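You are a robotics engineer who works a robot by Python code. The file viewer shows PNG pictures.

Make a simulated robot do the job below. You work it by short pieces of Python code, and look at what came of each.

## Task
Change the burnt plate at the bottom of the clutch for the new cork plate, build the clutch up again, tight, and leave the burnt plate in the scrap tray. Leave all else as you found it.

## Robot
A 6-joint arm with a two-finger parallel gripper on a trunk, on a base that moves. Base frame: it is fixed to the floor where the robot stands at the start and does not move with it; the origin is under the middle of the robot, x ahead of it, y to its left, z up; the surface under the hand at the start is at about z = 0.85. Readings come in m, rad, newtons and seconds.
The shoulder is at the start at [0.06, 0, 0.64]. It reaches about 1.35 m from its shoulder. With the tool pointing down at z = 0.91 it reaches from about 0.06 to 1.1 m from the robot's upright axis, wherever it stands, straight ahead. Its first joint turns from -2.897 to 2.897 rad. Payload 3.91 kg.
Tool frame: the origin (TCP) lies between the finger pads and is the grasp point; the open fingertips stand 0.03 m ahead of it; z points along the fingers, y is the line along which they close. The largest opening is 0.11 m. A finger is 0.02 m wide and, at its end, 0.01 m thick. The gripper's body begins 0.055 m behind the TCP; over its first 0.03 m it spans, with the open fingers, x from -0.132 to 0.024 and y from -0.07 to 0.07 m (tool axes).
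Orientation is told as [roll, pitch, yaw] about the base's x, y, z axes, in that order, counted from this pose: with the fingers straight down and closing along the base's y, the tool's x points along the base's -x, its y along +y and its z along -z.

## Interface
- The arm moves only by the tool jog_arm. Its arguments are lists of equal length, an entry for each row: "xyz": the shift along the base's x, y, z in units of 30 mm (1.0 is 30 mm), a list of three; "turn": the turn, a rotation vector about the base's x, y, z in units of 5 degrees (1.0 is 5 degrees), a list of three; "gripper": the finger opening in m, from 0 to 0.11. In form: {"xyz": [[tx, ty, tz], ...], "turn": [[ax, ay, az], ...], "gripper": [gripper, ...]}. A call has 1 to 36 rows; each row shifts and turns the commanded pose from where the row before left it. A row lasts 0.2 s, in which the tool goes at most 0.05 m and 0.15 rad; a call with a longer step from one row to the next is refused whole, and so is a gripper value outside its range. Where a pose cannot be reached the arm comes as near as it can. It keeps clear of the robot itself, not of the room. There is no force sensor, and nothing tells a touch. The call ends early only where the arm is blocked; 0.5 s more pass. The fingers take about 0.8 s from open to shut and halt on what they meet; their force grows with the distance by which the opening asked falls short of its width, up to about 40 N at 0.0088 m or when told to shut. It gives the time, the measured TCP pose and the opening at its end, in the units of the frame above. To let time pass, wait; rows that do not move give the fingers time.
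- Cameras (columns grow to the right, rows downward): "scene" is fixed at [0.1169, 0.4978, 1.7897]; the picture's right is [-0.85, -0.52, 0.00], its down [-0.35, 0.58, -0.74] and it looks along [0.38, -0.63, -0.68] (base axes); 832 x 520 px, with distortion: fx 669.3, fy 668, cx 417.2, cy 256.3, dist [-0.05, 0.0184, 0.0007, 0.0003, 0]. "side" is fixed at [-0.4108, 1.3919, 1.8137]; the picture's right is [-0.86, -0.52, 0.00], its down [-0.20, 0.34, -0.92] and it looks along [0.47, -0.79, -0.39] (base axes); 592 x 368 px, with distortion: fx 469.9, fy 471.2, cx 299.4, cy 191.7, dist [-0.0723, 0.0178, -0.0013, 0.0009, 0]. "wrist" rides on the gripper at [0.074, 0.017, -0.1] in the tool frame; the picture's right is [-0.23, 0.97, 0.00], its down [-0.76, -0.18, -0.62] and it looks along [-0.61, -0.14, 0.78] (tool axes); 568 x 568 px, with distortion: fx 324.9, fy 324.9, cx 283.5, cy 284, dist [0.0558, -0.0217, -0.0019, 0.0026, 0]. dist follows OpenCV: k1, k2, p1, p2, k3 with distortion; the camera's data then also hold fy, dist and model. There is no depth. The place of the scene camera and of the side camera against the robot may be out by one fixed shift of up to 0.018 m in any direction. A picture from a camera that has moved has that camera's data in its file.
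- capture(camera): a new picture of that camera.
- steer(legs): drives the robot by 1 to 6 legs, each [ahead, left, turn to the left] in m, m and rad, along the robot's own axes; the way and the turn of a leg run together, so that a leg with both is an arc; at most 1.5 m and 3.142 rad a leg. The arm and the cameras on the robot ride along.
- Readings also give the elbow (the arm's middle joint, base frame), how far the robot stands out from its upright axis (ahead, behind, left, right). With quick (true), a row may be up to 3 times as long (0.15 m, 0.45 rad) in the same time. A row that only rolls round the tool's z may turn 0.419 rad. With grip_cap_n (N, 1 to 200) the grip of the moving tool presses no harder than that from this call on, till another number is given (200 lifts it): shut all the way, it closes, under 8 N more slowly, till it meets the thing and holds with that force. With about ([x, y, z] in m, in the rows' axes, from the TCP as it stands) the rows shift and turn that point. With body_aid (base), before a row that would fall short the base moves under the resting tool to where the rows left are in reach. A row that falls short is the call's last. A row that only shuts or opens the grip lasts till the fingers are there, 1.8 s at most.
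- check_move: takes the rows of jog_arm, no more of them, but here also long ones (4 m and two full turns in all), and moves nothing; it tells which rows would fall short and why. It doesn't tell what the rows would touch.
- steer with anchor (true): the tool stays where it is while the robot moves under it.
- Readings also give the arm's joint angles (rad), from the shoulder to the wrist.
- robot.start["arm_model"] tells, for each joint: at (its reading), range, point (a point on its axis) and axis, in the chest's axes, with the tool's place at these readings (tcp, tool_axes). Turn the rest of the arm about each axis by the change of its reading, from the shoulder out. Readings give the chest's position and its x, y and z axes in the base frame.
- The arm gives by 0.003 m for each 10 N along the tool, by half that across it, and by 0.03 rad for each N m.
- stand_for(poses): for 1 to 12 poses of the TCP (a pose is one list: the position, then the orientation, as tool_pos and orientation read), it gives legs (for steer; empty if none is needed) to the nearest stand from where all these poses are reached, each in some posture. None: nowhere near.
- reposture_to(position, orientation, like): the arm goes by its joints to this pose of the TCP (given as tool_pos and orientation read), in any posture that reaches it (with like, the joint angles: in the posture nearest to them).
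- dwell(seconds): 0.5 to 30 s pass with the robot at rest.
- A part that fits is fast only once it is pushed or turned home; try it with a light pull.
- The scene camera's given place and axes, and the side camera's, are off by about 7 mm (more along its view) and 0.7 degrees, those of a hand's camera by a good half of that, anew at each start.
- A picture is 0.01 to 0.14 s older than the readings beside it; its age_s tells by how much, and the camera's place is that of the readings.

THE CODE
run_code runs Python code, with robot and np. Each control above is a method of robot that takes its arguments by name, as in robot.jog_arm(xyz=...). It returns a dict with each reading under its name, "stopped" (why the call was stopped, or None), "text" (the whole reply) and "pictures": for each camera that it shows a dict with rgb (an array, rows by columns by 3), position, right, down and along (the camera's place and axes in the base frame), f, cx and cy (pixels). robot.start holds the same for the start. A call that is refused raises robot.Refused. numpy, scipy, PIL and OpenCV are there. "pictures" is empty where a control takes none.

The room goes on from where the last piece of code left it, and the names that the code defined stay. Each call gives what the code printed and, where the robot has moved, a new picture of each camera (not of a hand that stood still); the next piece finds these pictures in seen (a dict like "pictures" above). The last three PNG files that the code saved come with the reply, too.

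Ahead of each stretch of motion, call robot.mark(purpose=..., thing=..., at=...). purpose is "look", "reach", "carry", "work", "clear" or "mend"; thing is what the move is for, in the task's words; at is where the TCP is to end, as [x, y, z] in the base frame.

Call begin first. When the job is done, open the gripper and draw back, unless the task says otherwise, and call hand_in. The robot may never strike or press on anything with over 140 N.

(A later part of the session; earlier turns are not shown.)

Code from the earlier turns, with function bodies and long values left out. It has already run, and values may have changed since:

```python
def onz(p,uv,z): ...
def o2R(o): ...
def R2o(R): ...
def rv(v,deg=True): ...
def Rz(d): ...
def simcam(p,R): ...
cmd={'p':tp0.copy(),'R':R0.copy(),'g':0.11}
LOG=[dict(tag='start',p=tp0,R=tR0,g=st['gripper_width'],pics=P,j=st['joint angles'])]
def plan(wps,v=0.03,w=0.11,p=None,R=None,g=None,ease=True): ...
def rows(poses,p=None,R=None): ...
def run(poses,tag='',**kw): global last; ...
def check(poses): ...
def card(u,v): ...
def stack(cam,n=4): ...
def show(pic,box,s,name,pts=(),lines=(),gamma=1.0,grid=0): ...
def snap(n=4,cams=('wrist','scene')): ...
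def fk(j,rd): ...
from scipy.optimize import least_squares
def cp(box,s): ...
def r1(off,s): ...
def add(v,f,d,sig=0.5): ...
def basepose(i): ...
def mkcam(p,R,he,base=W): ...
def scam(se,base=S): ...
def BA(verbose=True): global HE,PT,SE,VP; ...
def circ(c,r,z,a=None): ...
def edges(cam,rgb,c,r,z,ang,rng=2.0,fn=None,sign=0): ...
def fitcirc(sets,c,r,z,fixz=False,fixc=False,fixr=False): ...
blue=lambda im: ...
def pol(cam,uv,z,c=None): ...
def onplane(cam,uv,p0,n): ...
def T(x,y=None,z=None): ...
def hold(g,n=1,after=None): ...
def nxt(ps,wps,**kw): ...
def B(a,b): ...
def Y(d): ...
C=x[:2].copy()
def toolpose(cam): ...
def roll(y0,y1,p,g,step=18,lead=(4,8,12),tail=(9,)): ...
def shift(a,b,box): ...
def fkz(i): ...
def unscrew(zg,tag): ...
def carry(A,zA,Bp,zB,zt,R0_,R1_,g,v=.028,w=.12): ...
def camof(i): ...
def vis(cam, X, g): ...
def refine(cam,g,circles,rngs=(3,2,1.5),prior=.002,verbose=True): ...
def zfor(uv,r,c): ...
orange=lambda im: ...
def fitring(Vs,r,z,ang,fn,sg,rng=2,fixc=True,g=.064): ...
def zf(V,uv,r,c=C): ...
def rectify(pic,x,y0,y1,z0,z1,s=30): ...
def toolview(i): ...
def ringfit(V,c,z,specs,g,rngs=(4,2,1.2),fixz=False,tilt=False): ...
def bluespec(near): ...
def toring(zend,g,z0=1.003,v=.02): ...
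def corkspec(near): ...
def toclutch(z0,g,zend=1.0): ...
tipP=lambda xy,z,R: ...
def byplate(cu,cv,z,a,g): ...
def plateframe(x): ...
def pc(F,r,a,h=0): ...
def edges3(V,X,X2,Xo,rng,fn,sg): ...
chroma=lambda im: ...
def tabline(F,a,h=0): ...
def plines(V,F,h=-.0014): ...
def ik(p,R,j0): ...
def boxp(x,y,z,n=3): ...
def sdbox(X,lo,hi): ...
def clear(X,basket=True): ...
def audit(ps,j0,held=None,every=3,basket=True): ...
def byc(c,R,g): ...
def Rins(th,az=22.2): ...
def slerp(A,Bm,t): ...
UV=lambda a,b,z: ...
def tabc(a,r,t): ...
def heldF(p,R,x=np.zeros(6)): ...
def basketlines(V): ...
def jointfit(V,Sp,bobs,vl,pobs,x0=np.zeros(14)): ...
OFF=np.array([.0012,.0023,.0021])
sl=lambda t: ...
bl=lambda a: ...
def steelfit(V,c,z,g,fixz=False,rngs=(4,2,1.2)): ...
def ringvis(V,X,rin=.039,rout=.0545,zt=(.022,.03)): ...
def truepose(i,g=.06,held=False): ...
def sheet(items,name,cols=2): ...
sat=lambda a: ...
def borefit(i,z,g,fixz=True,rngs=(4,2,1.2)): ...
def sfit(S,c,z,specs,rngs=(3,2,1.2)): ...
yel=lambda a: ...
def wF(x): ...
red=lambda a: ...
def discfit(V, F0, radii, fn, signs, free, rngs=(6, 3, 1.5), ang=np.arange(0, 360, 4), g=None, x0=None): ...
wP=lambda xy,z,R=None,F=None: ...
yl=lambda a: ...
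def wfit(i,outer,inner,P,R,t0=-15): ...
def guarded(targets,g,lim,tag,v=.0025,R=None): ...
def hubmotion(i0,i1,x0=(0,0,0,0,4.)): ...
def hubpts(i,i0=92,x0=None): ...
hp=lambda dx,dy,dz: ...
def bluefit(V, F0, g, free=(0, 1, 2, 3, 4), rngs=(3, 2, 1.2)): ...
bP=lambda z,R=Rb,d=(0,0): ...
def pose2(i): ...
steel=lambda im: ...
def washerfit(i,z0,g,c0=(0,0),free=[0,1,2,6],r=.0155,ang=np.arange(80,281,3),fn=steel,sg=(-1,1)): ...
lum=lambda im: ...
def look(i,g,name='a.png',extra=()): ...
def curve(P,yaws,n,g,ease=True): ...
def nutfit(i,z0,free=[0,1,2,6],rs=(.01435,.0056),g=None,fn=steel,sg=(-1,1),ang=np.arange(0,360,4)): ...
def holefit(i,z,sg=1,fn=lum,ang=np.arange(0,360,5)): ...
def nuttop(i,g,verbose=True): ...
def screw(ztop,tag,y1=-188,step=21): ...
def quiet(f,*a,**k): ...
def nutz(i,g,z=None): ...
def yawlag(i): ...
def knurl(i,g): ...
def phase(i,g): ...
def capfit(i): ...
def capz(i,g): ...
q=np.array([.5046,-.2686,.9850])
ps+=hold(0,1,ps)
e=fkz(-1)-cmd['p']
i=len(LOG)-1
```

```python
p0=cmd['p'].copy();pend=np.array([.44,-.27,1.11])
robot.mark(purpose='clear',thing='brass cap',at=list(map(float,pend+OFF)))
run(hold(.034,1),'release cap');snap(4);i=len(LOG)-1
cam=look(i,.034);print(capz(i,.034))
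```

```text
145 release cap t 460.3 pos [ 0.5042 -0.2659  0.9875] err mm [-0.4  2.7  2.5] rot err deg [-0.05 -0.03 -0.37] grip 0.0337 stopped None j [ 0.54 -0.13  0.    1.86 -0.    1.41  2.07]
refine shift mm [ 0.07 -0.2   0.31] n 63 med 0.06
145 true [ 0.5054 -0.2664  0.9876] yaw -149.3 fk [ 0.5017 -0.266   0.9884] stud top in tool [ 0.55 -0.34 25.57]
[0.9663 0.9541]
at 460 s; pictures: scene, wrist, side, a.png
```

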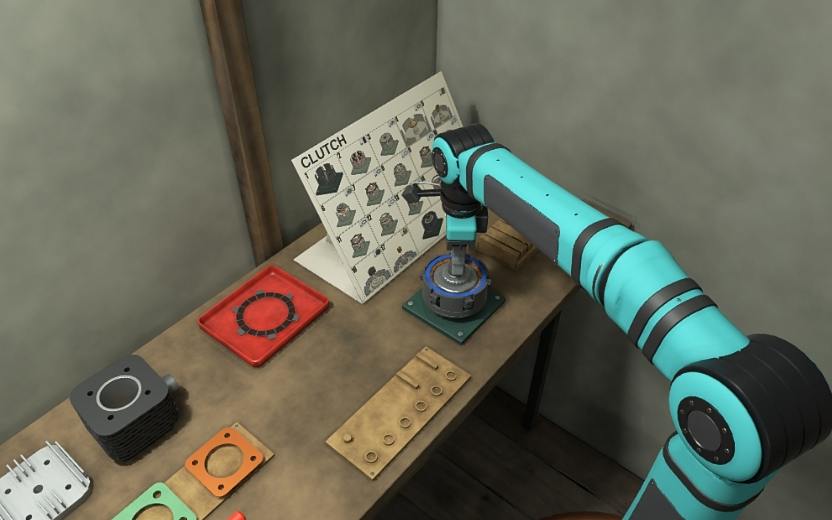

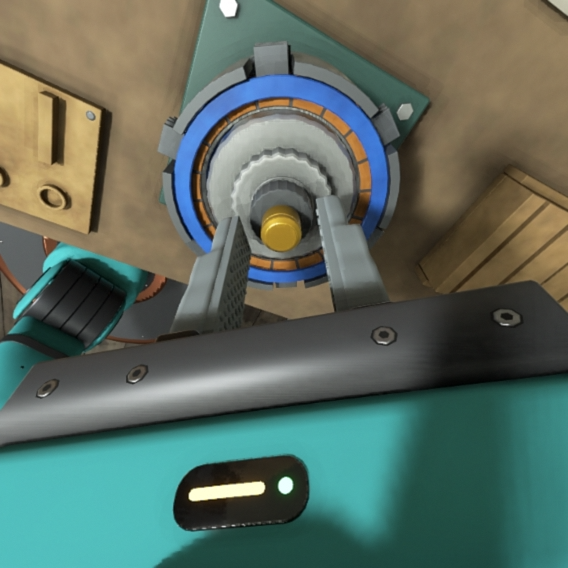

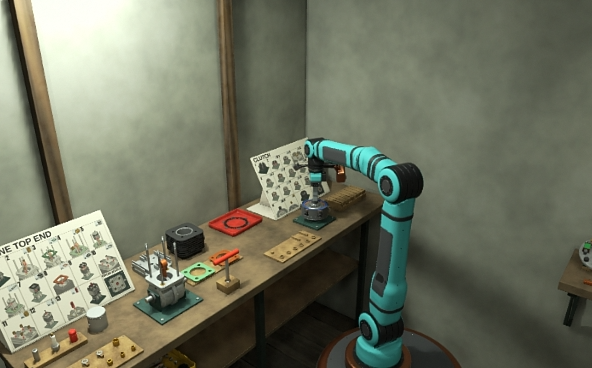

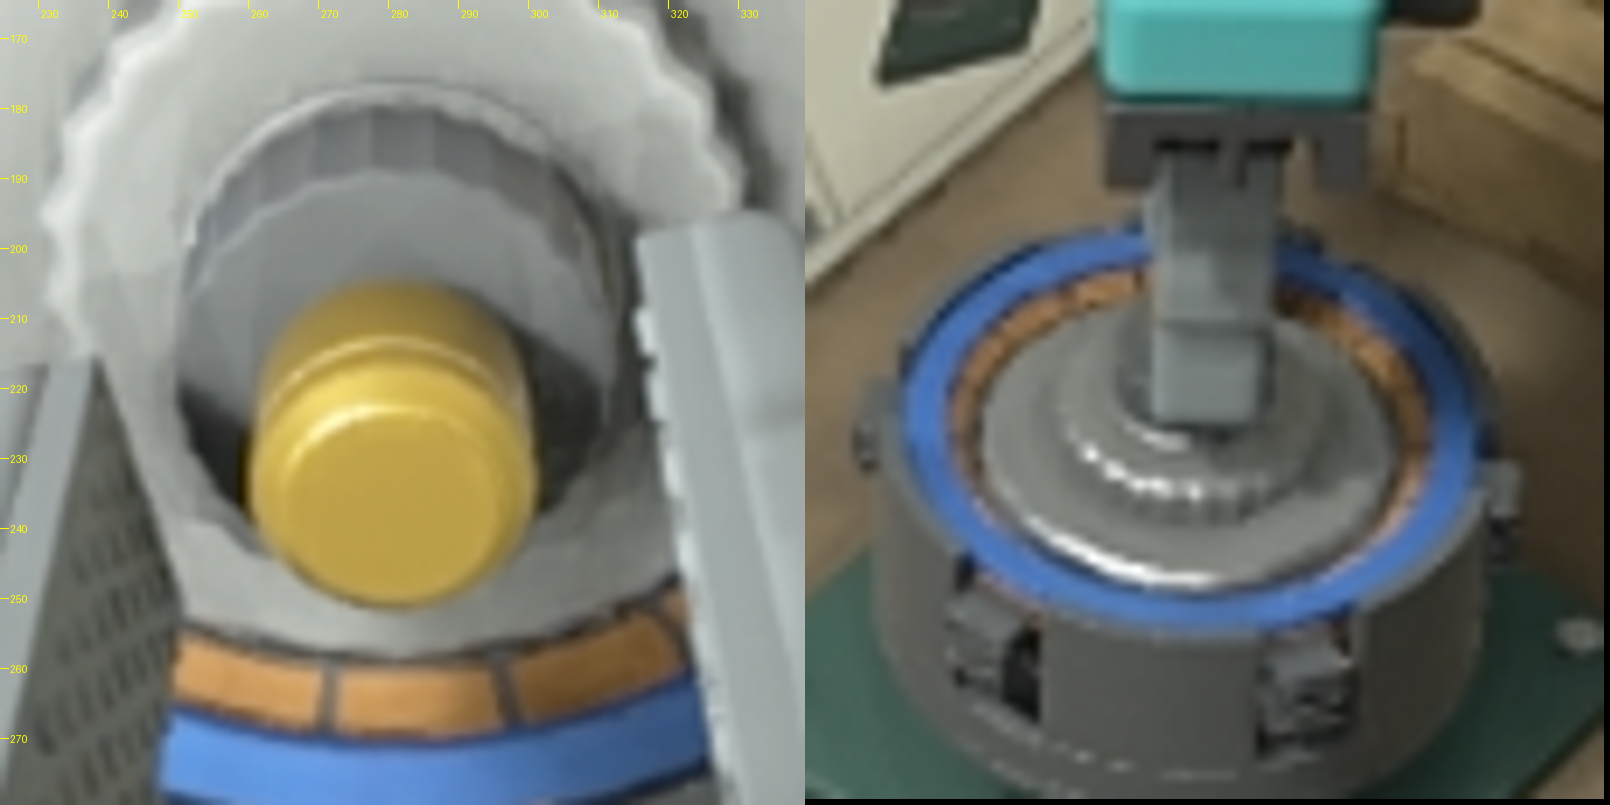

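```python
p0=cmd['p'].copy();pend=np.array([.43,-.37,1.10])
robot.mark(purpose='clear',thing='brass cap',at=list(map(float,pend+OFF)))
ps=plan([(p0+[0,0,.03],None,.045),(p0+[-.02,-.025,.08],None,.06),(pend,None,.08)],v=.028)
audit(ps,LOG[-1]['j'],every=3)
r=robot.check_move(**rows(ps));print(r['text'])
if 'every row is in reach' in r['text']:
    run(ps,'draw back');snap(4,('wrist','scene','side'))
    a,b=LOG[0]['pics']['scene'],LOG[-1]['pics']['scene']
    sheet([show(a,(0,0,832,520),1.1,None),show(b,(0,0,832,520),1.1,None),show(LOG[0]['pics']['side'],(0,0,592,368),1.54,None),show(LOG[-1]['pics']['side'],(0,0,592,368),1.54,None)],'a.png',2)
    sheet([show(a,(395,235,515,350),7,None,gamma=.8),show(b,(395,235,515,350),7,None,gamma=.8),show(a,(190,255,340,375),5.6,None),show(b,(190,255,340,375),5.6,None)],'b.png',2)
```

```text
0 [ 0.505 -0.269  1.   ] [ 0.54 -0.13  1.83  0.    1.43  2.06] 
3 [ 0.491 -0.285  1.048] [ 0.58 -0.13  1.75  0.    1.52  2.02] 
6 [ 0.46  -0.328  1.081] [ 0.68 -0.13  1.69  0.    1.58  1.92] 
9 [ 0.43 -0.37  1.1 ] [ 0.78 -0.11  1.64  0.    1.62  1.82] 
max joint step 0.04 {'body': (np.float64(0.097), 'stud', 0), 'copper': (np.float64(0.124), 'stud', 0), 'cam': (np.float64(0.13), 'stud', 0), 'wrist': (np.float64(0.191), 'stud', 0), 'fingers': (np.float64(0.01), 'stud', 0)}
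every row is in reach
146 draw back t 463.1 pos [ 0.4306 -0.3682  1.1005] err mm [0.6 1.8 0.5] rot err deg [ 0.1   0.06 -0.6 ] grip 0.08 stopped None j [ 0.78 -0.12  0.    1.64  0.    1.62  1.83]
at 463 s; pictures: scene, wrist, side, a.png, b.png
```

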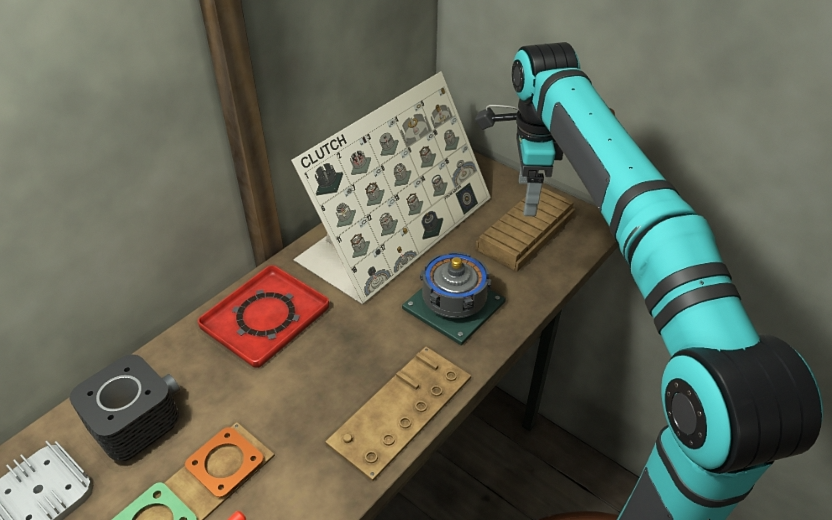

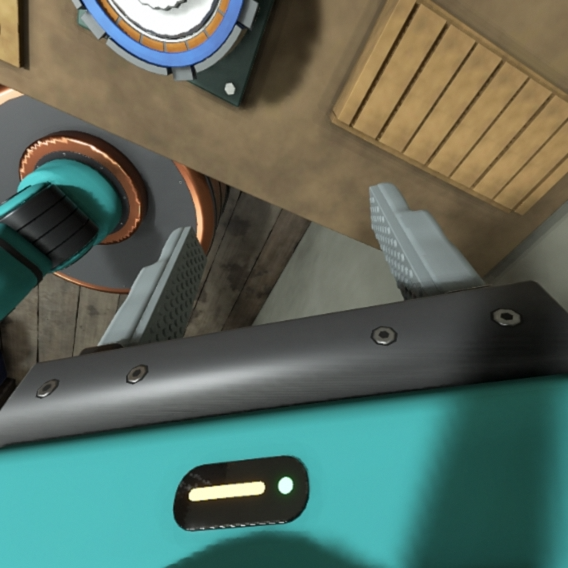

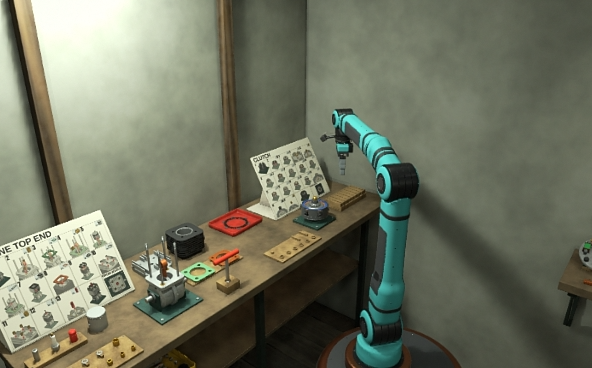

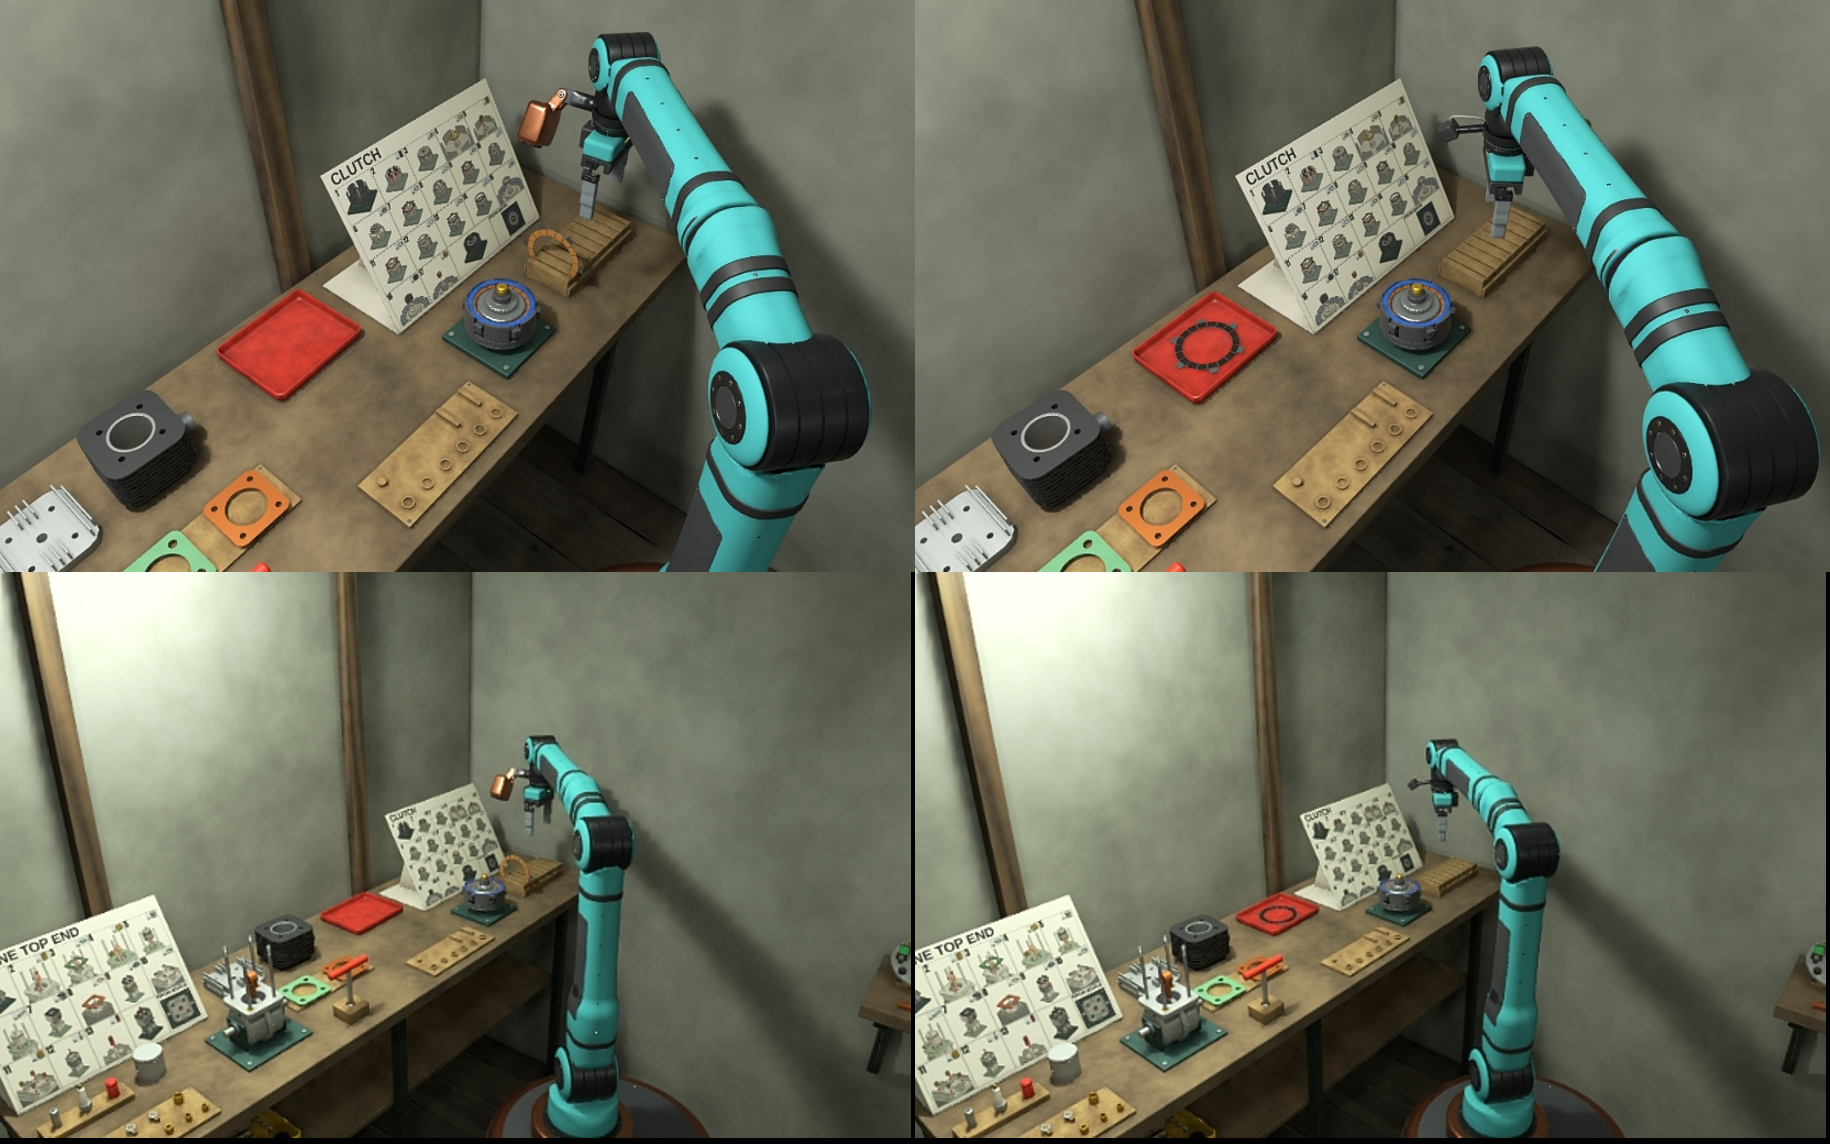

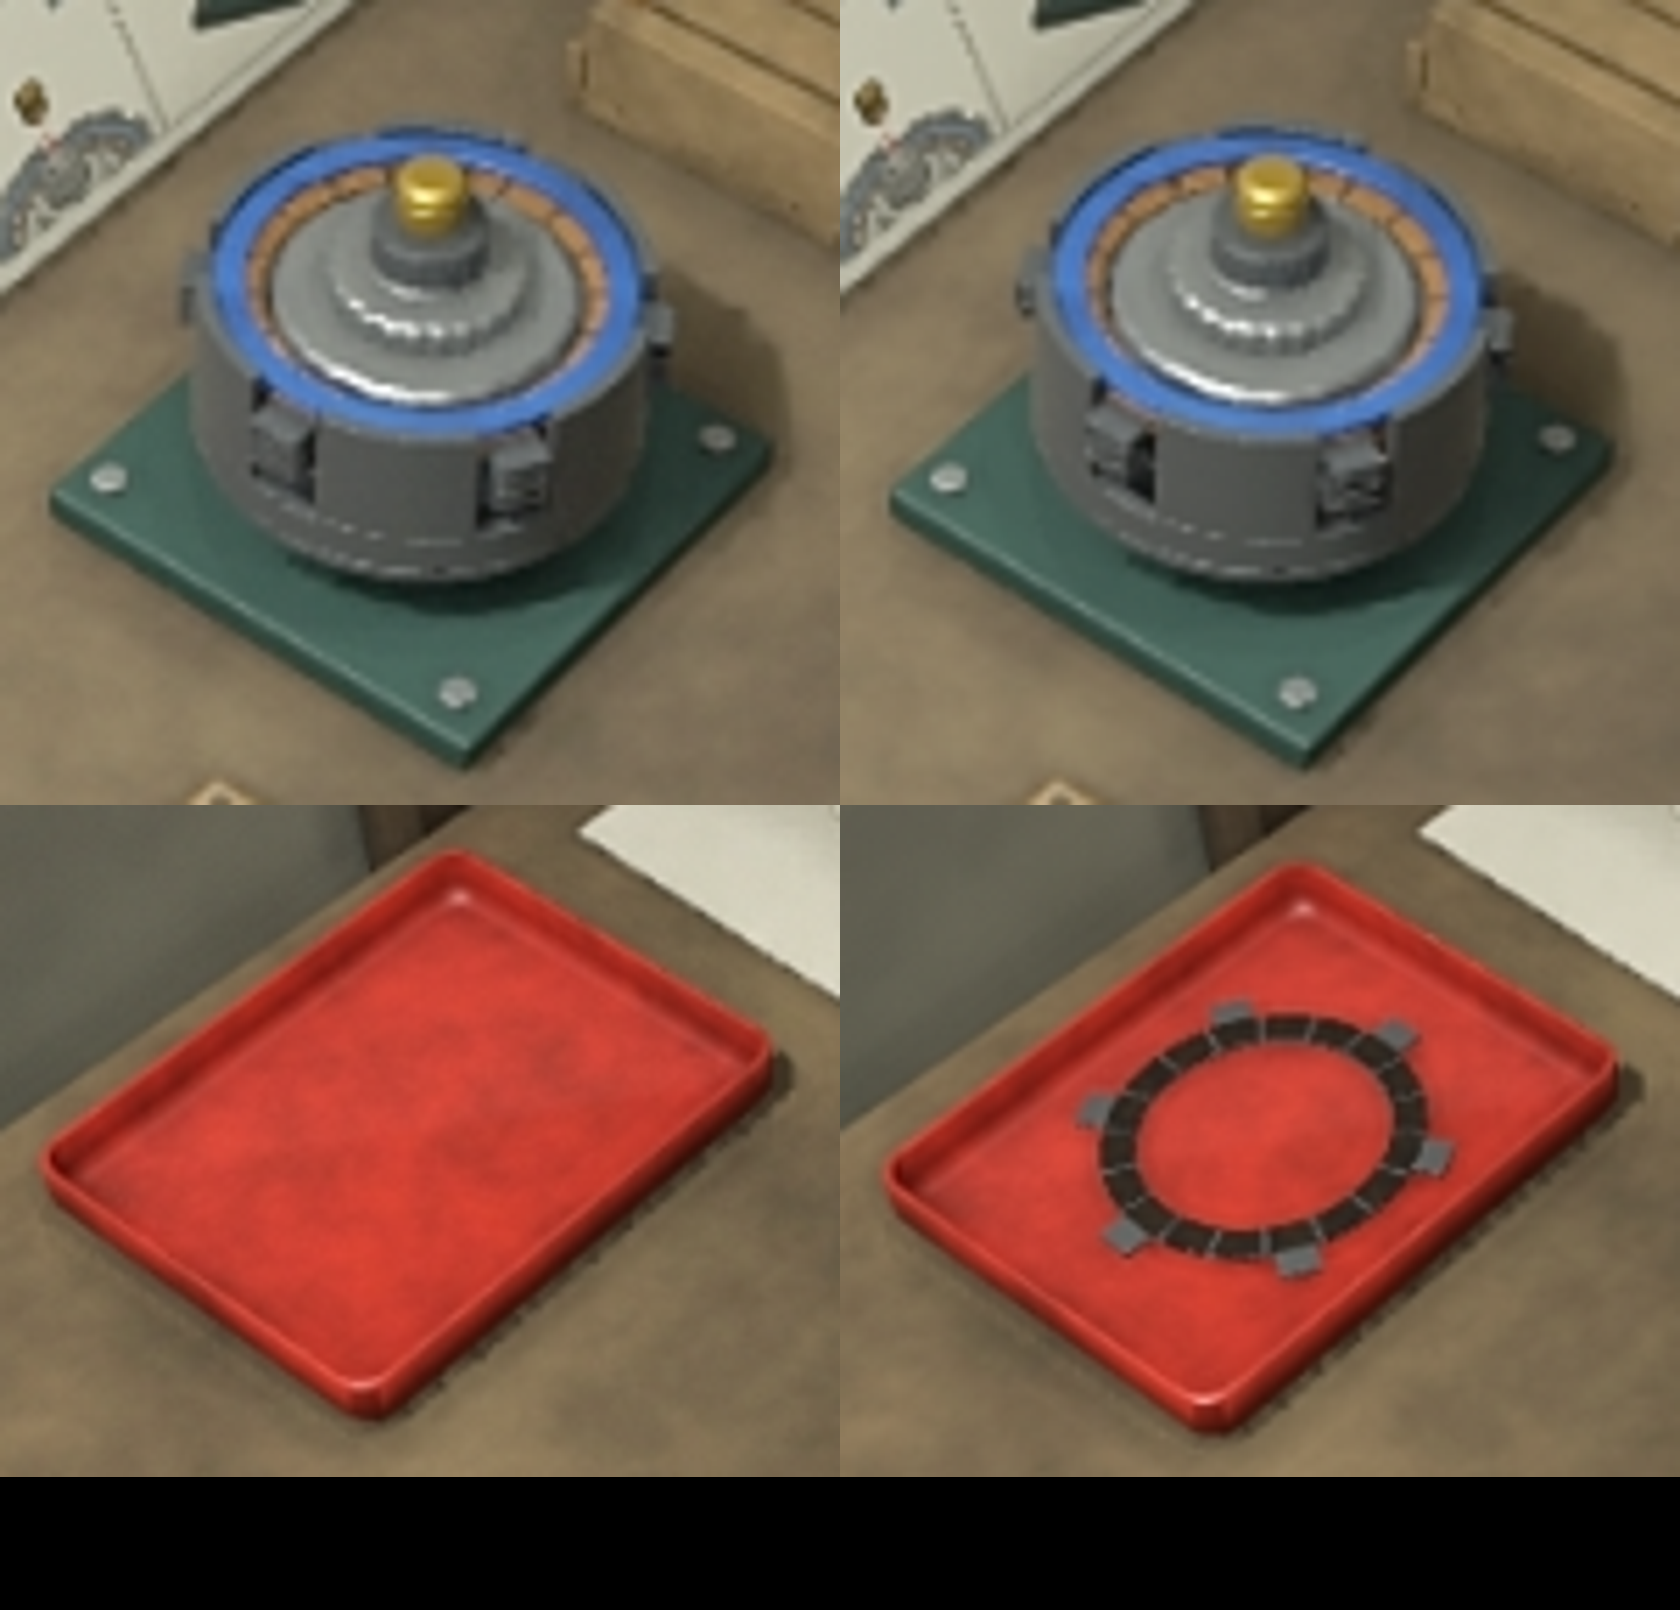

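Request:
hand_in()

```text
Handed in.
```

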